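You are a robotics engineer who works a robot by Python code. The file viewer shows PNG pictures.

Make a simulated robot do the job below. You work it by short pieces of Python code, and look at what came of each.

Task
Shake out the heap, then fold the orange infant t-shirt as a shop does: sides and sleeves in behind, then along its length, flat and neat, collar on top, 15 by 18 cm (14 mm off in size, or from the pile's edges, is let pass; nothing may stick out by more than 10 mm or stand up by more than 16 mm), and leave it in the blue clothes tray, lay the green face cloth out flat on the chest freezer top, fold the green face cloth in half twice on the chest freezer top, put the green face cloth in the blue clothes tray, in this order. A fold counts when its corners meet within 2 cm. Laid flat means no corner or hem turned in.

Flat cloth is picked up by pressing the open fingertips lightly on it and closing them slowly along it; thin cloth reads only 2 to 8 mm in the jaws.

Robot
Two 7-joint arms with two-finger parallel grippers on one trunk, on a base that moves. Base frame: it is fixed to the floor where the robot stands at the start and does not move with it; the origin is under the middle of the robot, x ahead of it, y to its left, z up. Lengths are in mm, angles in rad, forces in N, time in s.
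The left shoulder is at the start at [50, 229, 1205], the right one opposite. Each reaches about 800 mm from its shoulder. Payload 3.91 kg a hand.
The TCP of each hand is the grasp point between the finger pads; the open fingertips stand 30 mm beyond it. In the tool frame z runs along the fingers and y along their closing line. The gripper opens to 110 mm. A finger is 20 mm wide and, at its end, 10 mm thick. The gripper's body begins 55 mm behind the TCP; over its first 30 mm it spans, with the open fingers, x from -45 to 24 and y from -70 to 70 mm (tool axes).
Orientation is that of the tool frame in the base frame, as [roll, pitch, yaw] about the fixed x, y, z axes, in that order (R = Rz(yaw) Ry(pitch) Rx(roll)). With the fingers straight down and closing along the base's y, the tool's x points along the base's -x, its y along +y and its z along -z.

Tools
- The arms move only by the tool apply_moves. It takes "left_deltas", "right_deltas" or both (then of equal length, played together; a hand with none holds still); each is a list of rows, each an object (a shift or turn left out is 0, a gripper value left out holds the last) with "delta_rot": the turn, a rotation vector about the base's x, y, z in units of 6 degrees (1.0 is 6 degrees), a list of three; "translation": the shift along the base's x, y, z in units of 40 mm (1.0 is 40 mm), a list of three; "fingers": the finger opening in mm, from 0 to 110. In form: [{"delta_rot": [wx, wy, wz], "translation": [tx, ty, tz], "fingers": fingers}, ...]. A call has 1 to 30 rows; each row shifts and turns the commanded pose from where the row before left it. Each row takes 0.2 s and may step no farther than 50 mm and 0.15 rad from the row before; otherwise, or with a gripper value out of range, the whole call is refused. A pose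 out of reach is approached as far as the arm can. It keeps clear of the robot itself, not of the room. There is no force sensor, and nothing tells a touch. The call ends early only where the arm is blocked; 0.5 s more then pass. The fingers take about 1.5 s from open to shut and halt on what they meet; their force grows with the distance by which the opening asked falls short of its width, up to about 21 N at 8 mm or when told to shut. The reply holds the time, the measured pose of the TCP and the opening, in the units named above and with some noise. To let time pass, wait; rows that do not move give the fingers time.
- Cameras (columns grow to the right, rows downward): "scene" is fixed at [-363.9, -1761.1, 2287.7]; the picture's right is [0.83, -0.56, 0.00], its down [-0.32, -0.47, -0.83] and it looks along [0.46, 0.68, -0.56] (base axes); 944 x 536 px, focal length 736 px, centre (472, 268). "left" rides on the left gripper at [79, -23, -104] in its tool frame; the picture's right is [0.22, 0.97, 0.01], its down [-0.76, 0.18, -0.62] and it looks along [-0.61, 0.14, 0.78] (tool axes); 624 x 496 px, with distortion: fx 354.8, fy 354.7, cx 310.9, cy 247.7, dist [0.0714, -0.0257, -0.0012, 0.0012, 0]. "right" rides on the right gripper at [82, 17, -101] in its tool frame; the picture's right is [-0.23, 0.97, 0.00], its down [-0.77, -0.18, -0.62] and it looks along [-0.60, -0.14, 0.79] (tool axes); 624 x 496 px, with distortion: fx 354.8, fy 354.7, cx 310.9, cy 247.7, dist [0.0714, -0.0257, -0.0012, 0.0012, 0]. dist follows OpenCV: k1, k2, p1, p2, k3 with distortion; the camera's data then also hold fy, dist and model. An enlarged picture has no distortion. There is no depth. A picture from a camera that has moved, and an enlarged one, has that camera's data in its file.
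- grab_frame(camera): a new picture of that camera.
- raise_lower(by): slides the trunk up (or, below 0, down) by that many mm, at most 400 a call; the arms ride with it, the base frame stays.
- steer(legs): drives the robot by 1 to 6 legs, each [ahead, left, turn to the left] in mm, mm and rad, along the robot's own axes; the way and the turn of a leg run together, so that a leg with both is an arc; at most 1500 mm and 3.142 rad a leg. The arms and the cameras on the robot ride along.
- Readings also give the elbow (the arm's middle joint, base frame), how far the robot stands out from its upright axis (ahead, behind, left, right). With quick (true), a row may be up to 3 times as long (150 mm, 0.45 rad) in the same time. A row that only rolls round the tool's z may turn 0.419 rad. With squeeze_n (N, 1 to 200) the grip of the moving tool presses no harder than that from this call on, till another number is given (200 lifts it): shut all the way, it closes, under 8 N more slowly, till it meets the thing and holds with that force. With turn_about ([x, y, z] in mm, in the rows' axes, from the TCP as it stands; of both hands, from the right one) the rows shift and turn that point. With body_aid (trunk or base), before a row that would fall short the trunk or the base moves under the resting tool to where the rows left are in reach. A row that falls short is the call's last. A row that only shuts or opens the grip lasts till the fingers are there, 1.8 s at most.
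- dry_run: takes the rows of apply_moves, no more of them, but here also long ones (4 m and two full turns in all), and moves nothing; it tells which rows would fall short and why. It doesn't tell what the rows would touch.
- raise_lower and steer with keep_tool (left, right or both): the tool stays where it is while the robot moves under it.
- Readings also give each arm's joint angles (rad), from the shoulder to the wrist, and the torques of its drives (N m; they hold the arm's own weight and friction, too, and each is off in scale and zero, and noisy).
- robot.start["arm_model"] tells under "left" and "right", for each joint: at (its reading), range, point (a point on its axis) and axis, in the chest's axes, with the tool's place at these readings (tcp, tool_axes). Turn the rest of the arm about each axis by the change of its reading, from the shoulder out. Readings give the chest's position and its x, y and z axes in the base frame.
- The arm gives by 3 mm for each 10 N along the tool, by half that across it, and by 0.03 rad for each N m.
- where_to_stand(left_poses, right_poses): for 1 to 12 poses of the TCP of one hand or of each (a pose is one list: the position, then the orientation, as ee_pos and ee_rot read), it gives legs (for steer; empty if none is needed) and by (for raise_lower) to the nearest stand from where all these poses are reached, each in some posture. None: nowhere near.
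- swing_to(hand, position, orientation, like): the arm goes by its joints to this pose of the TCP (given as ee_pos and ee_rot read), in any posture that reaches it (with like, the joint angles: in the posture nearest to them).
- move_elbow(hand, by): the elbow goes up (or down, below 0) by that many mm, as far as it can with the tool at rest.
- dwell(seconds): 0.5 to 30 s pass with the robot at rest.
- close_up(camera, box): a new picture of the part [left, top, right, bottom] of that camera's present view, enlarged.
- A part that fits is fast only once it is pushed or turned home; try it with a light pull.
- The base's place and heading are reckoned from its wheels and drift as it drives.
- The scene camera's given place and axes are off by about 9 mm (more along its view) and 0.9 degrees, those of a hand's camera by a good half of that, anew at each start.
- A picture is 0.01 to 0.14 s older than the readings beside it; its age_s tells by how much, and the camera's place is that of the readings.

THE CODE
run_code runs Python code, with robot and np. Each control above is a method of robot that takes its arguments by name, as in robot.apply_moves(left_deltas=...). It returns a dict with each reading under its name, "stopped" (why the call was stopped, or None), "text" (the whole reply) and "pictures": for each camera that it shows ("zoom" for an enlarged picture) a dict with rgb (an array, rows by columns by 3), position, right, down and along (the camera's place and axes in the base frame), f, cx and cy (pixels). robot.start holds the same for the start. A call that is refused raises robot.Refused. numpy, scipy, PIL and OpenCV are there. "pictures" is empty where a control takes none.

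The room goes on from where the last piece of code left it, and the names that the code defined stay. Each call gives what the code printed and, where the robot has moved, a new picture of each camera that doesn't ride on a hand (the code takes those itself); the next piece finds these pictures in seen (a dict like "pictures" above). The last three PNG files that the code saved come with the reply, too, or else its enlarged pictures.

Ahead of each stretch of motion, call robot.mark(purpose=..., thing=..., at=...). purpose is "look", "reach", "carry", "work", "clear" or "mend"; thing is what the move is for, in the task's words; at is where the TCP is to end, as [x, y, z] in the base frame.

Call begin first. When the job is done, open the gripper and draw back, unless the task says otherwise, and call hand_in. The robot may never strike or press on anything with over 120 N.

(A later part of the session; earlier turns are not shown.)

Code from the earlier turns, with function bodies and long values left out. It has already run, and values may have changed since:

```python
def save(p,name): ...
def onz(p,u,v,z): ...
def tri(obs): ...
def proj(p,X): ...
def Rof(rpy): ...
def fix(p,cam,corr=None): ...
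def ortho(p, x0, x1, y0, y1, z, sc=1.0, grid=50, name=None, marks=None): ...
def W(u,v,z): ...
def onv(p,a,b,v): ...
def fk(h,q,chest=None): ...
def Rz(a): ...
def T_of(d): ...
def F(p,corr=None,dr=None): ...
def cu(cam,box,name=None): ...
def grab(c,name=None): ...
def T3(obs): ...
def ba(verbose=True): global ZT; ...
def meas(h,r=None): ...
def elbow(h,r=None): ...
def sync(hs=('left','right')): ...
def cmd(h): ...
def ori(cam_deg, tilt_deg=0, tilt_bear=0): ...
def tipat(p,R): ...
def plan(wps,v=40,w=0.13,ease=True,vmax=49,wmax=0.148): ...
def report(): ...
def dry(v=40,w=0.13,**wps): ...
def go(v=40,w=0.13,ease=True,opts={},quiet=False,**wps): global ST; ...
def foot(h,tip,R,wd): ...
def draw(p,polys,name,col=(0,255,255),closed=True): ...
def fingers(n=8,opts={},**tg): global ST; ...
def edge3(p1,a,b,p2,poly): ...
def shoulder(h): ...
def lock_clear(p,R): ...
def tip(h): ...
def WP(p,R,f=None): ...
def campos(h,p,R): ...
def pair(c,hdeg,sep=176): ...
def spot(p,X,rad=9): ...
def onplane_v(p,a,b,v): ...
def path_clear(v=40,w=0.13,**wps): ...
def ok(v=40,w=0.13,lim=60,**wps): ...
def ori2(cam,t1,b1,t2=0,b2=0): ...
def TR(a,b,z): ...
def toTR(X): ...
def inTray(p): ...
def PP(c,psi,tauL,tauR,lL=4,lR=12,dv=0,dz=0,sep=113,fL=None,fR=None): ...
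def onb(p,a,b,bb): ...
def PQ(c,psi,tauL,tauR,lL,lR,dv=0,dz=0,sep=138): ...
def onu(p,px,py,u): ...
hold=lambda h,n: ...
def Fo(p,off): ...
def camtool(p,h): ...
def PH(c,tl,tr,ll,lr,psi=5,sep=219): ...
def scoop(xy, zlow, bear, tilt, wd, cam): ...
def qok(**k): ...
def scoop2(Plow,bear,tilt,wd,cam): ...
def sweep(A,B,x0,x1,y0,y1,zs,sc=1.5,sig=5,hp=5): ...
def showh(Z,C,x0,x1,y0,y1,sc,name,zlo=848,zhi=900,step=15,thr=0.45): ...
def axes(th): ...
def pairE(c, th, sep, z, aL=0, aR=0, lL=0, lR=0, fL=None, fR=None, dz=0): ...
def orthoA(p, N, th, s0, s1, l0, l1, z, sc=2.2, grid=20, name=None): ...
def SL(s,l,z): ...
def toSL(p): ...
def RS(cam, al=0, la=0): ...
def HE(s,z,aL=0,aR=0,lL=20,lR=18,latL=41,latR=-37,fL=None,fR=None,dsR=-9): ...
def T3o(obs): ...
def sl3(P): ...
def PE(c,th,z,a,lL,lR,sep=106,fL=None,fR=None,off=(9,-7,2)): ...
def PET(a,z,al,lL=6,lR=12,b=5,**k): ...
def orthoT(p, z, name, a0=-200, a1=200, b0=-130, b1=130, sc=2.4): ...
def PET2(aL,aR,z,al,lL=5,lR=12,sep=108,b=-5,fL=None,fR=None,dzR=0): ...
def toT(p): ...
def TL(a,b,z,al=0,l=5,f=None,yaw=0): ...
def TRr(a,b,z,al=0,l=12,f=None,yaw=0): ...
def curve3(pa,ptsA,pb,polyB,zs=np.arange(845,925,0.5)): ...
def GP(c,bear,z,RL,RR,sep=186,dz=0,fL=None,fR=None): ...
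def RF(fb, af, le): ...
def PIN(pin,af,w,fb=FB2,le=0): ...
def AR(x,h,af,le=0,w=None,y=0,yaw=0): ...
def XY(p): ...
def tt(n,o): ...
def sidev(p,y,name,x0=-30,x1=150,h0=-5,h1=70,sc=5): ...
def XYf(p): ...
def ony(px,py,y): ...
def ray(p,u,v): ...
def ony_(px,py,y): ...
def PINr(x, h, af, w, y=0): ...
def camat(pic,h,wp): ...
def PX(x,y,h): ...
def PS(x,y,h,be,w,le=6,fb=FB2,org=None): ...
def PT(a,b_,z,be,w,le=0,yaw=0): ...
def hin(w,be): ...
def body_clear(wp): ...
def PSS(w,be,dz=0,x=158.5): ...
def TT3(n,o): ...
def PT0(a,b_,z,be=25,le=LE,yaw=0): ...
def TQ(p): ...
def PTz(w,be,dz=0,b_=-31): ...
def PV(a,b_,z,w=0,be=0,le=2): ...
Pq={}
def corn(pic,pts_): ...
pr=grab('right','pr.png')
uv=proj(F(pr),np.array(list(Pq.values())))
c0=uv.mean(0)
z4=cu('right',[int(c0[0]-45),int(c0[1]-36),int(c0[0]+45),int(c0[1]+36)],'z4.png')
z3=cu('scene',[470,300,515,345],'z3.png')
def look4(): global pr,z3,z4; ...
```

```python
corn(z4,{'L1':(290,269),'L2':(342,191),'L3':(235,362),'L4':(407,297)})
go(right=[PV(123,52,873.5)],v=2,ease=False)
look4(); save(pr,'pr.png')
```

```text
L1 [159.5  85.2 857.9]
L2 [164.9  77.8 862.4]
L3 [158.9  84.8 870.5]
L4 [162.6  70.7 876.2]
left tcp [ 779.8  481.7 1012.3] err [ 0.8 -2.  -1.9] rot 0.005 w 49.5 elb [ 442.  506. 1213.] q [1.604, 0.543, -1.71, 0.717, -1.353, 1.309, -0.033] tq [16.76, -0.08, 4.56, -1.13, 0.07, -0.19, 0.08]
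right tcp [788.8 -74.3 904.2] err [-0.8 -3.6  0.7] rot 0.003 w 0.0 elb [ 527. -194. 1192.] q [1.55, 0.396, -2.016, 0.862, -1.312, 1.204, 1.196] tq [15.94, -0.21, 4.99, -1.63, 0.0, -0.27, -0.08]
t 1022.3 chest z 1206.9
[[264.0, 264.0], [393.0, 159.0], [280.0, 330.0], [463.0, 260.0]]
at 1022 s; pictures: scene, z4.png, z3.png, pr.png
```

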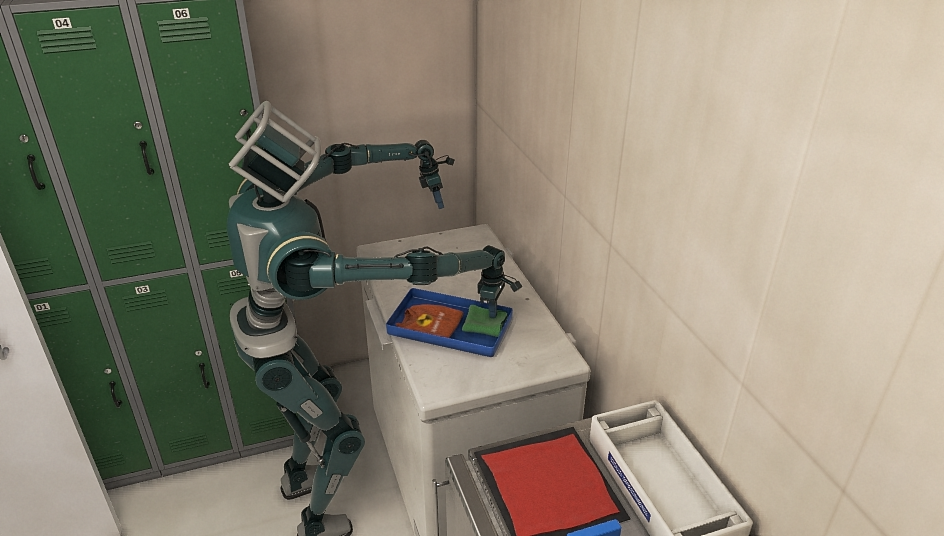

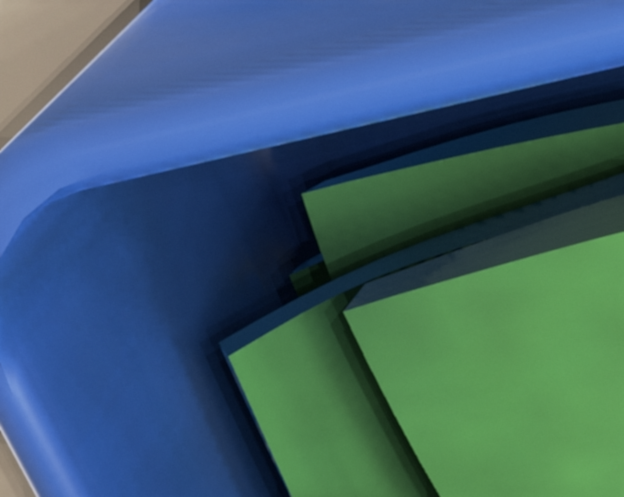

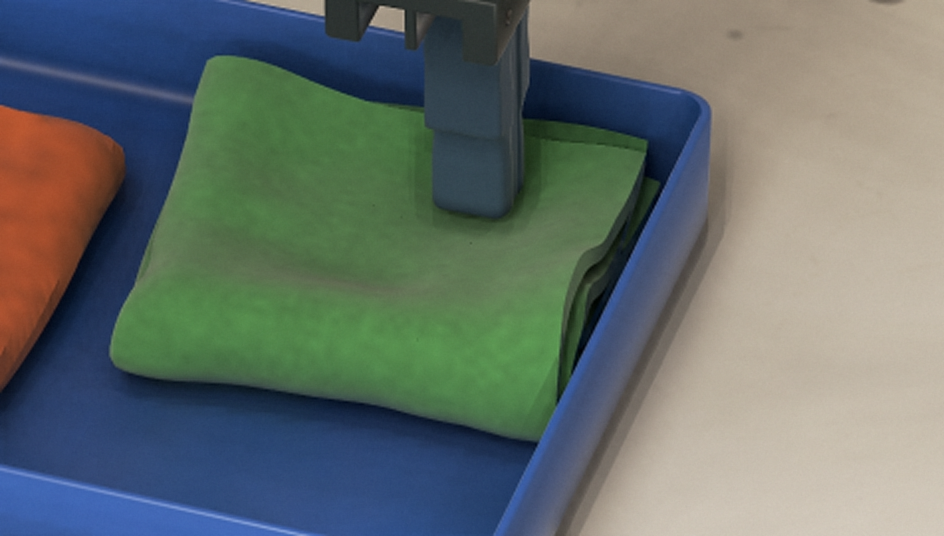

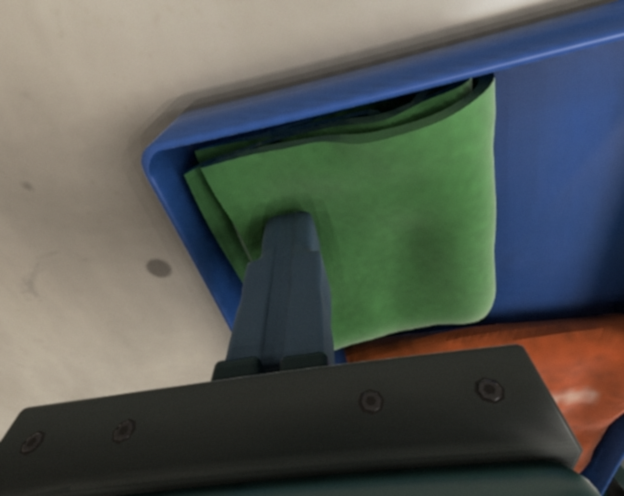

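```python
corn(z4,{'L1':(291,278),'L2':(302,193),'L3':(229,356),'L4':(345,313)})
go(right=[PV(123,55,873.5)],v=1.5,ease=False,quiet=True)
upw=[PV(123,54.5,884,2),PV(122,56,935,24,0,4),PV(122,85,1005,60,-4,6)]
r_=qok(right=upw); print(r_)
robot.mark(purpose='clear',thing='green face cloth',at=W(*upw[-1][0]).tolist())
go(right=upw[:2],v=[5,18])
look4(); z4B=z4; prC=pr; save(pr,'pr.png')
```

```text
L1 [159.3  85.1 857.9]
L2 [165.6  80.2 862.4]
L3 [159.7  85.  870.5]
L4 [162.7  74.8 876.2]
(True, 'locker clearance 999; 5 rows: every row is in reach ')
left tcp [ 779.8  481.6 1012.4] err [ 0.7 -2.1 -1.8] rot 0.005 w 49.5 elb [ 442.  506. 1213.] q [1.604, 0.543, -1.71, 0.717, -1.351, 1.309, -0.033] tq [16.93, -0.16, 4.23, -0.74, 0.02, -0.19, 0.13]
right tcp [789.1 -70.1 965.1] err [-1.3 -3.8  0.2] rot 0.007 w 24.2 elb [ 524. -206. 1228.] q [1.676, 0.438, -2.011, 0.981, -1.332, 1.272, 1.265] tq [16.38, -0.51, 5.71, -2.03, 0.04, -0.08, -0.16]
t 1024.6 chest z 1206.9
[[272.0, 278.0], [381.0, 184.0], [297.0, 305.0], [444.0, 236.0]]
at 1025 s; pictures: scene, z4.png, z3.png, pr.png
```

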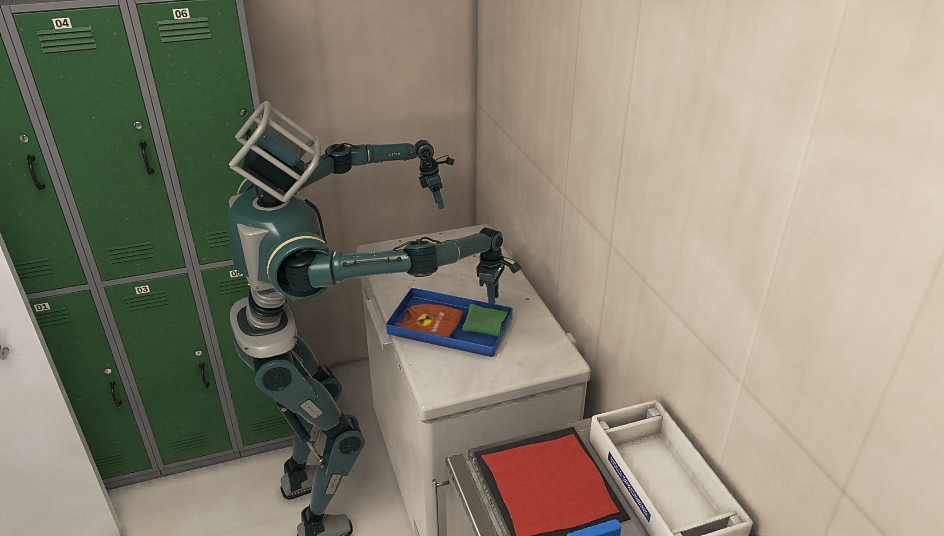

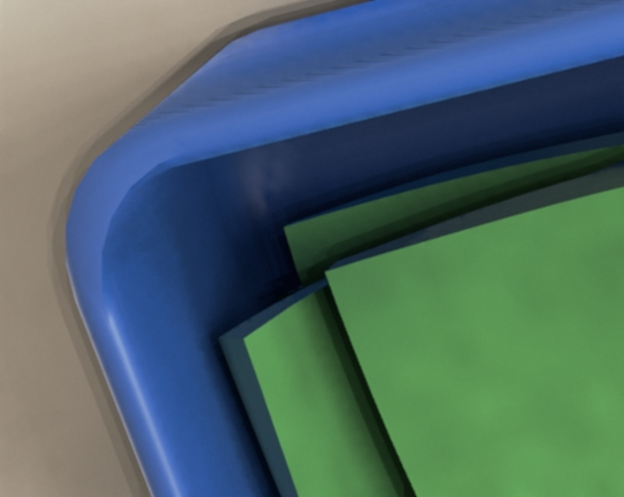

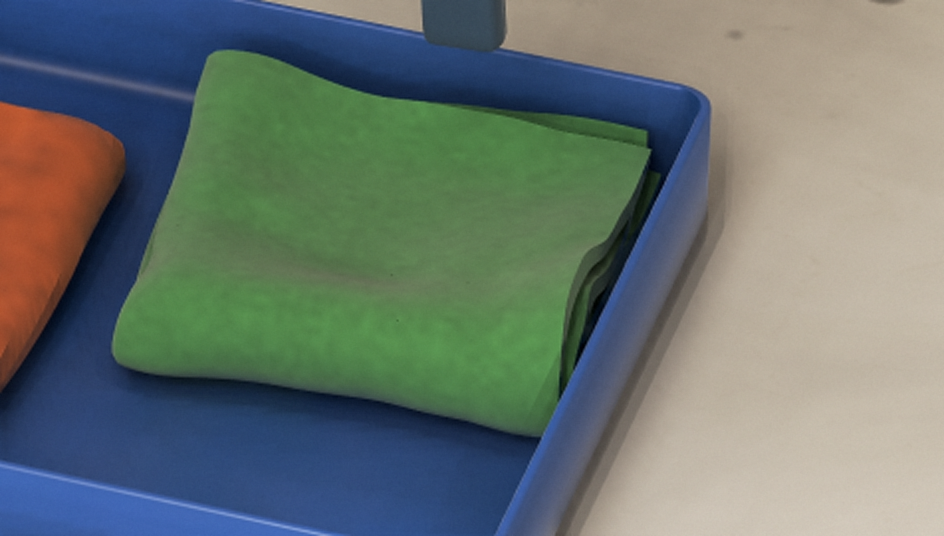

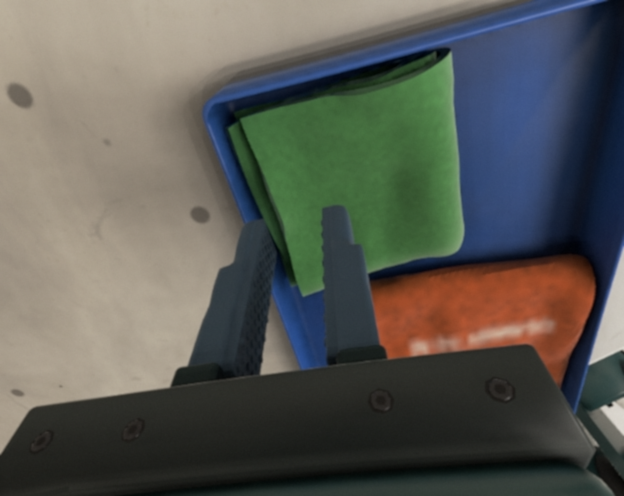

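```python
go(right=[PV(120,80,1020,70,-3,6)],v=24)
robot.dwell(seconds=1.5)
look4(); b=cu('scene',[380,270,530,370],'b.png')
corn(z4B,{'L2':(285,226),'L3':(243,339),'L4':(326,272)})
```

```text
left tcp [ 779.9  481.5 1012.3] err [ 0.8 -2.2 -1.9] rot 0.005 w 49.5 elb [ 442.  506. 1213.] q [1.604, 0.543, -1.71, 0.717, -1.353, 1.309, -0.033] tq [16.76, -0.05, 4.34, -1.1, 0.05, -0.17, 0.1]
right tcp [ 802.6  -47.6 1049.4] err [-1.3 -3.2 -0.4] rot 0.009 w 69.7 elb [ 527. -170. 1263.] q [1.784, 0.318, -1.977, 0.833, -1.304, 1.47, 1.229] tq [17.1, 0.38, 4.73, -1.88, -0.15, -0.16, -0.08]
t 1026.1 chest z 1206.9
[[277.0, 284.0], [370.0, 206.0], [314.0, 290.0], [435.0, 227.0]]
L2 [165.   82.6 862.4]
L3 [159.   86.5 870.5]
L4 [163.6  76.8 876.2]
at 1028 s; pictures: scene, z4.png, z3.png, b.png
```

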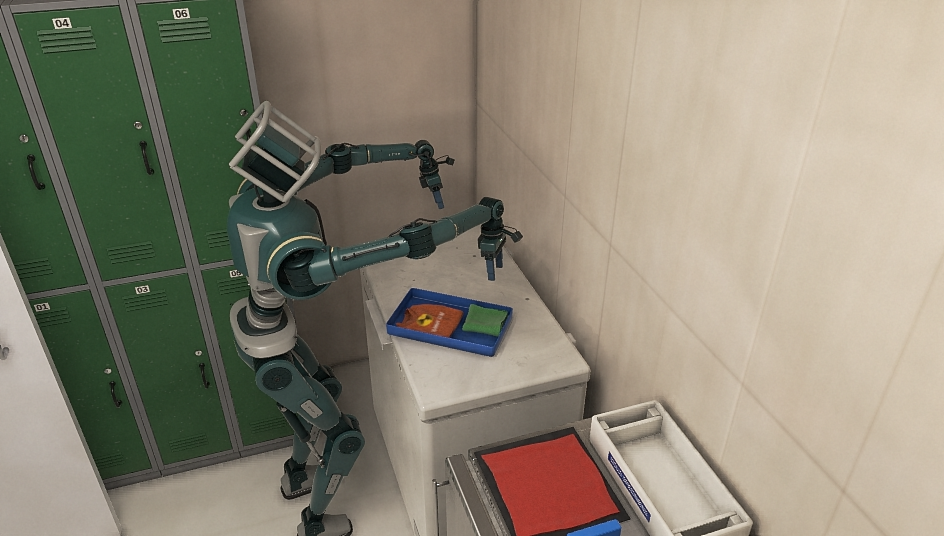

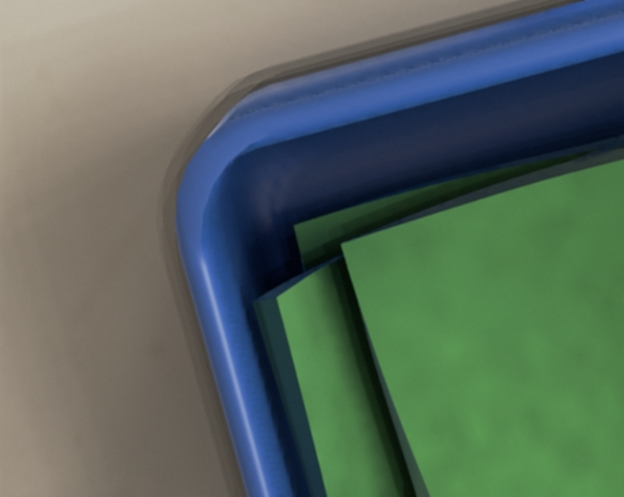

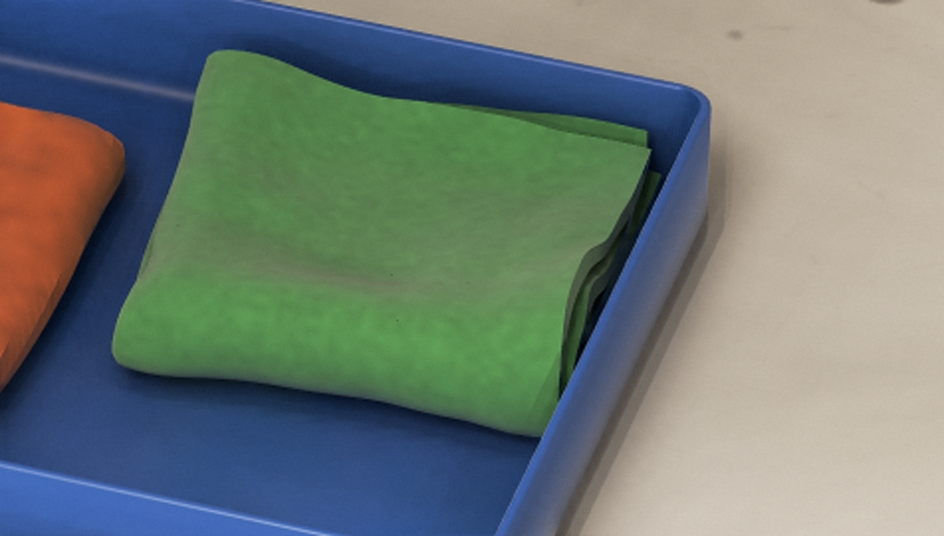

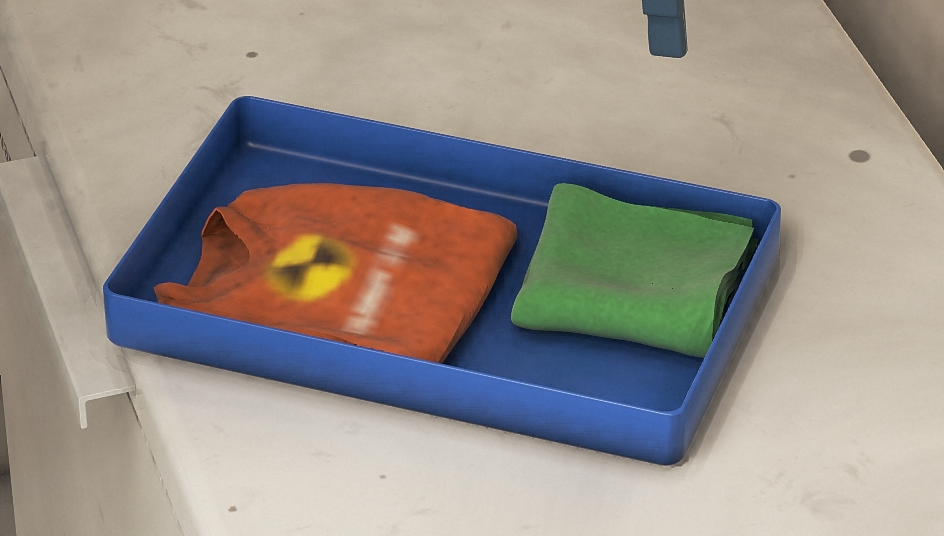

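Request:
hand_in()

```text
Handed in.
```

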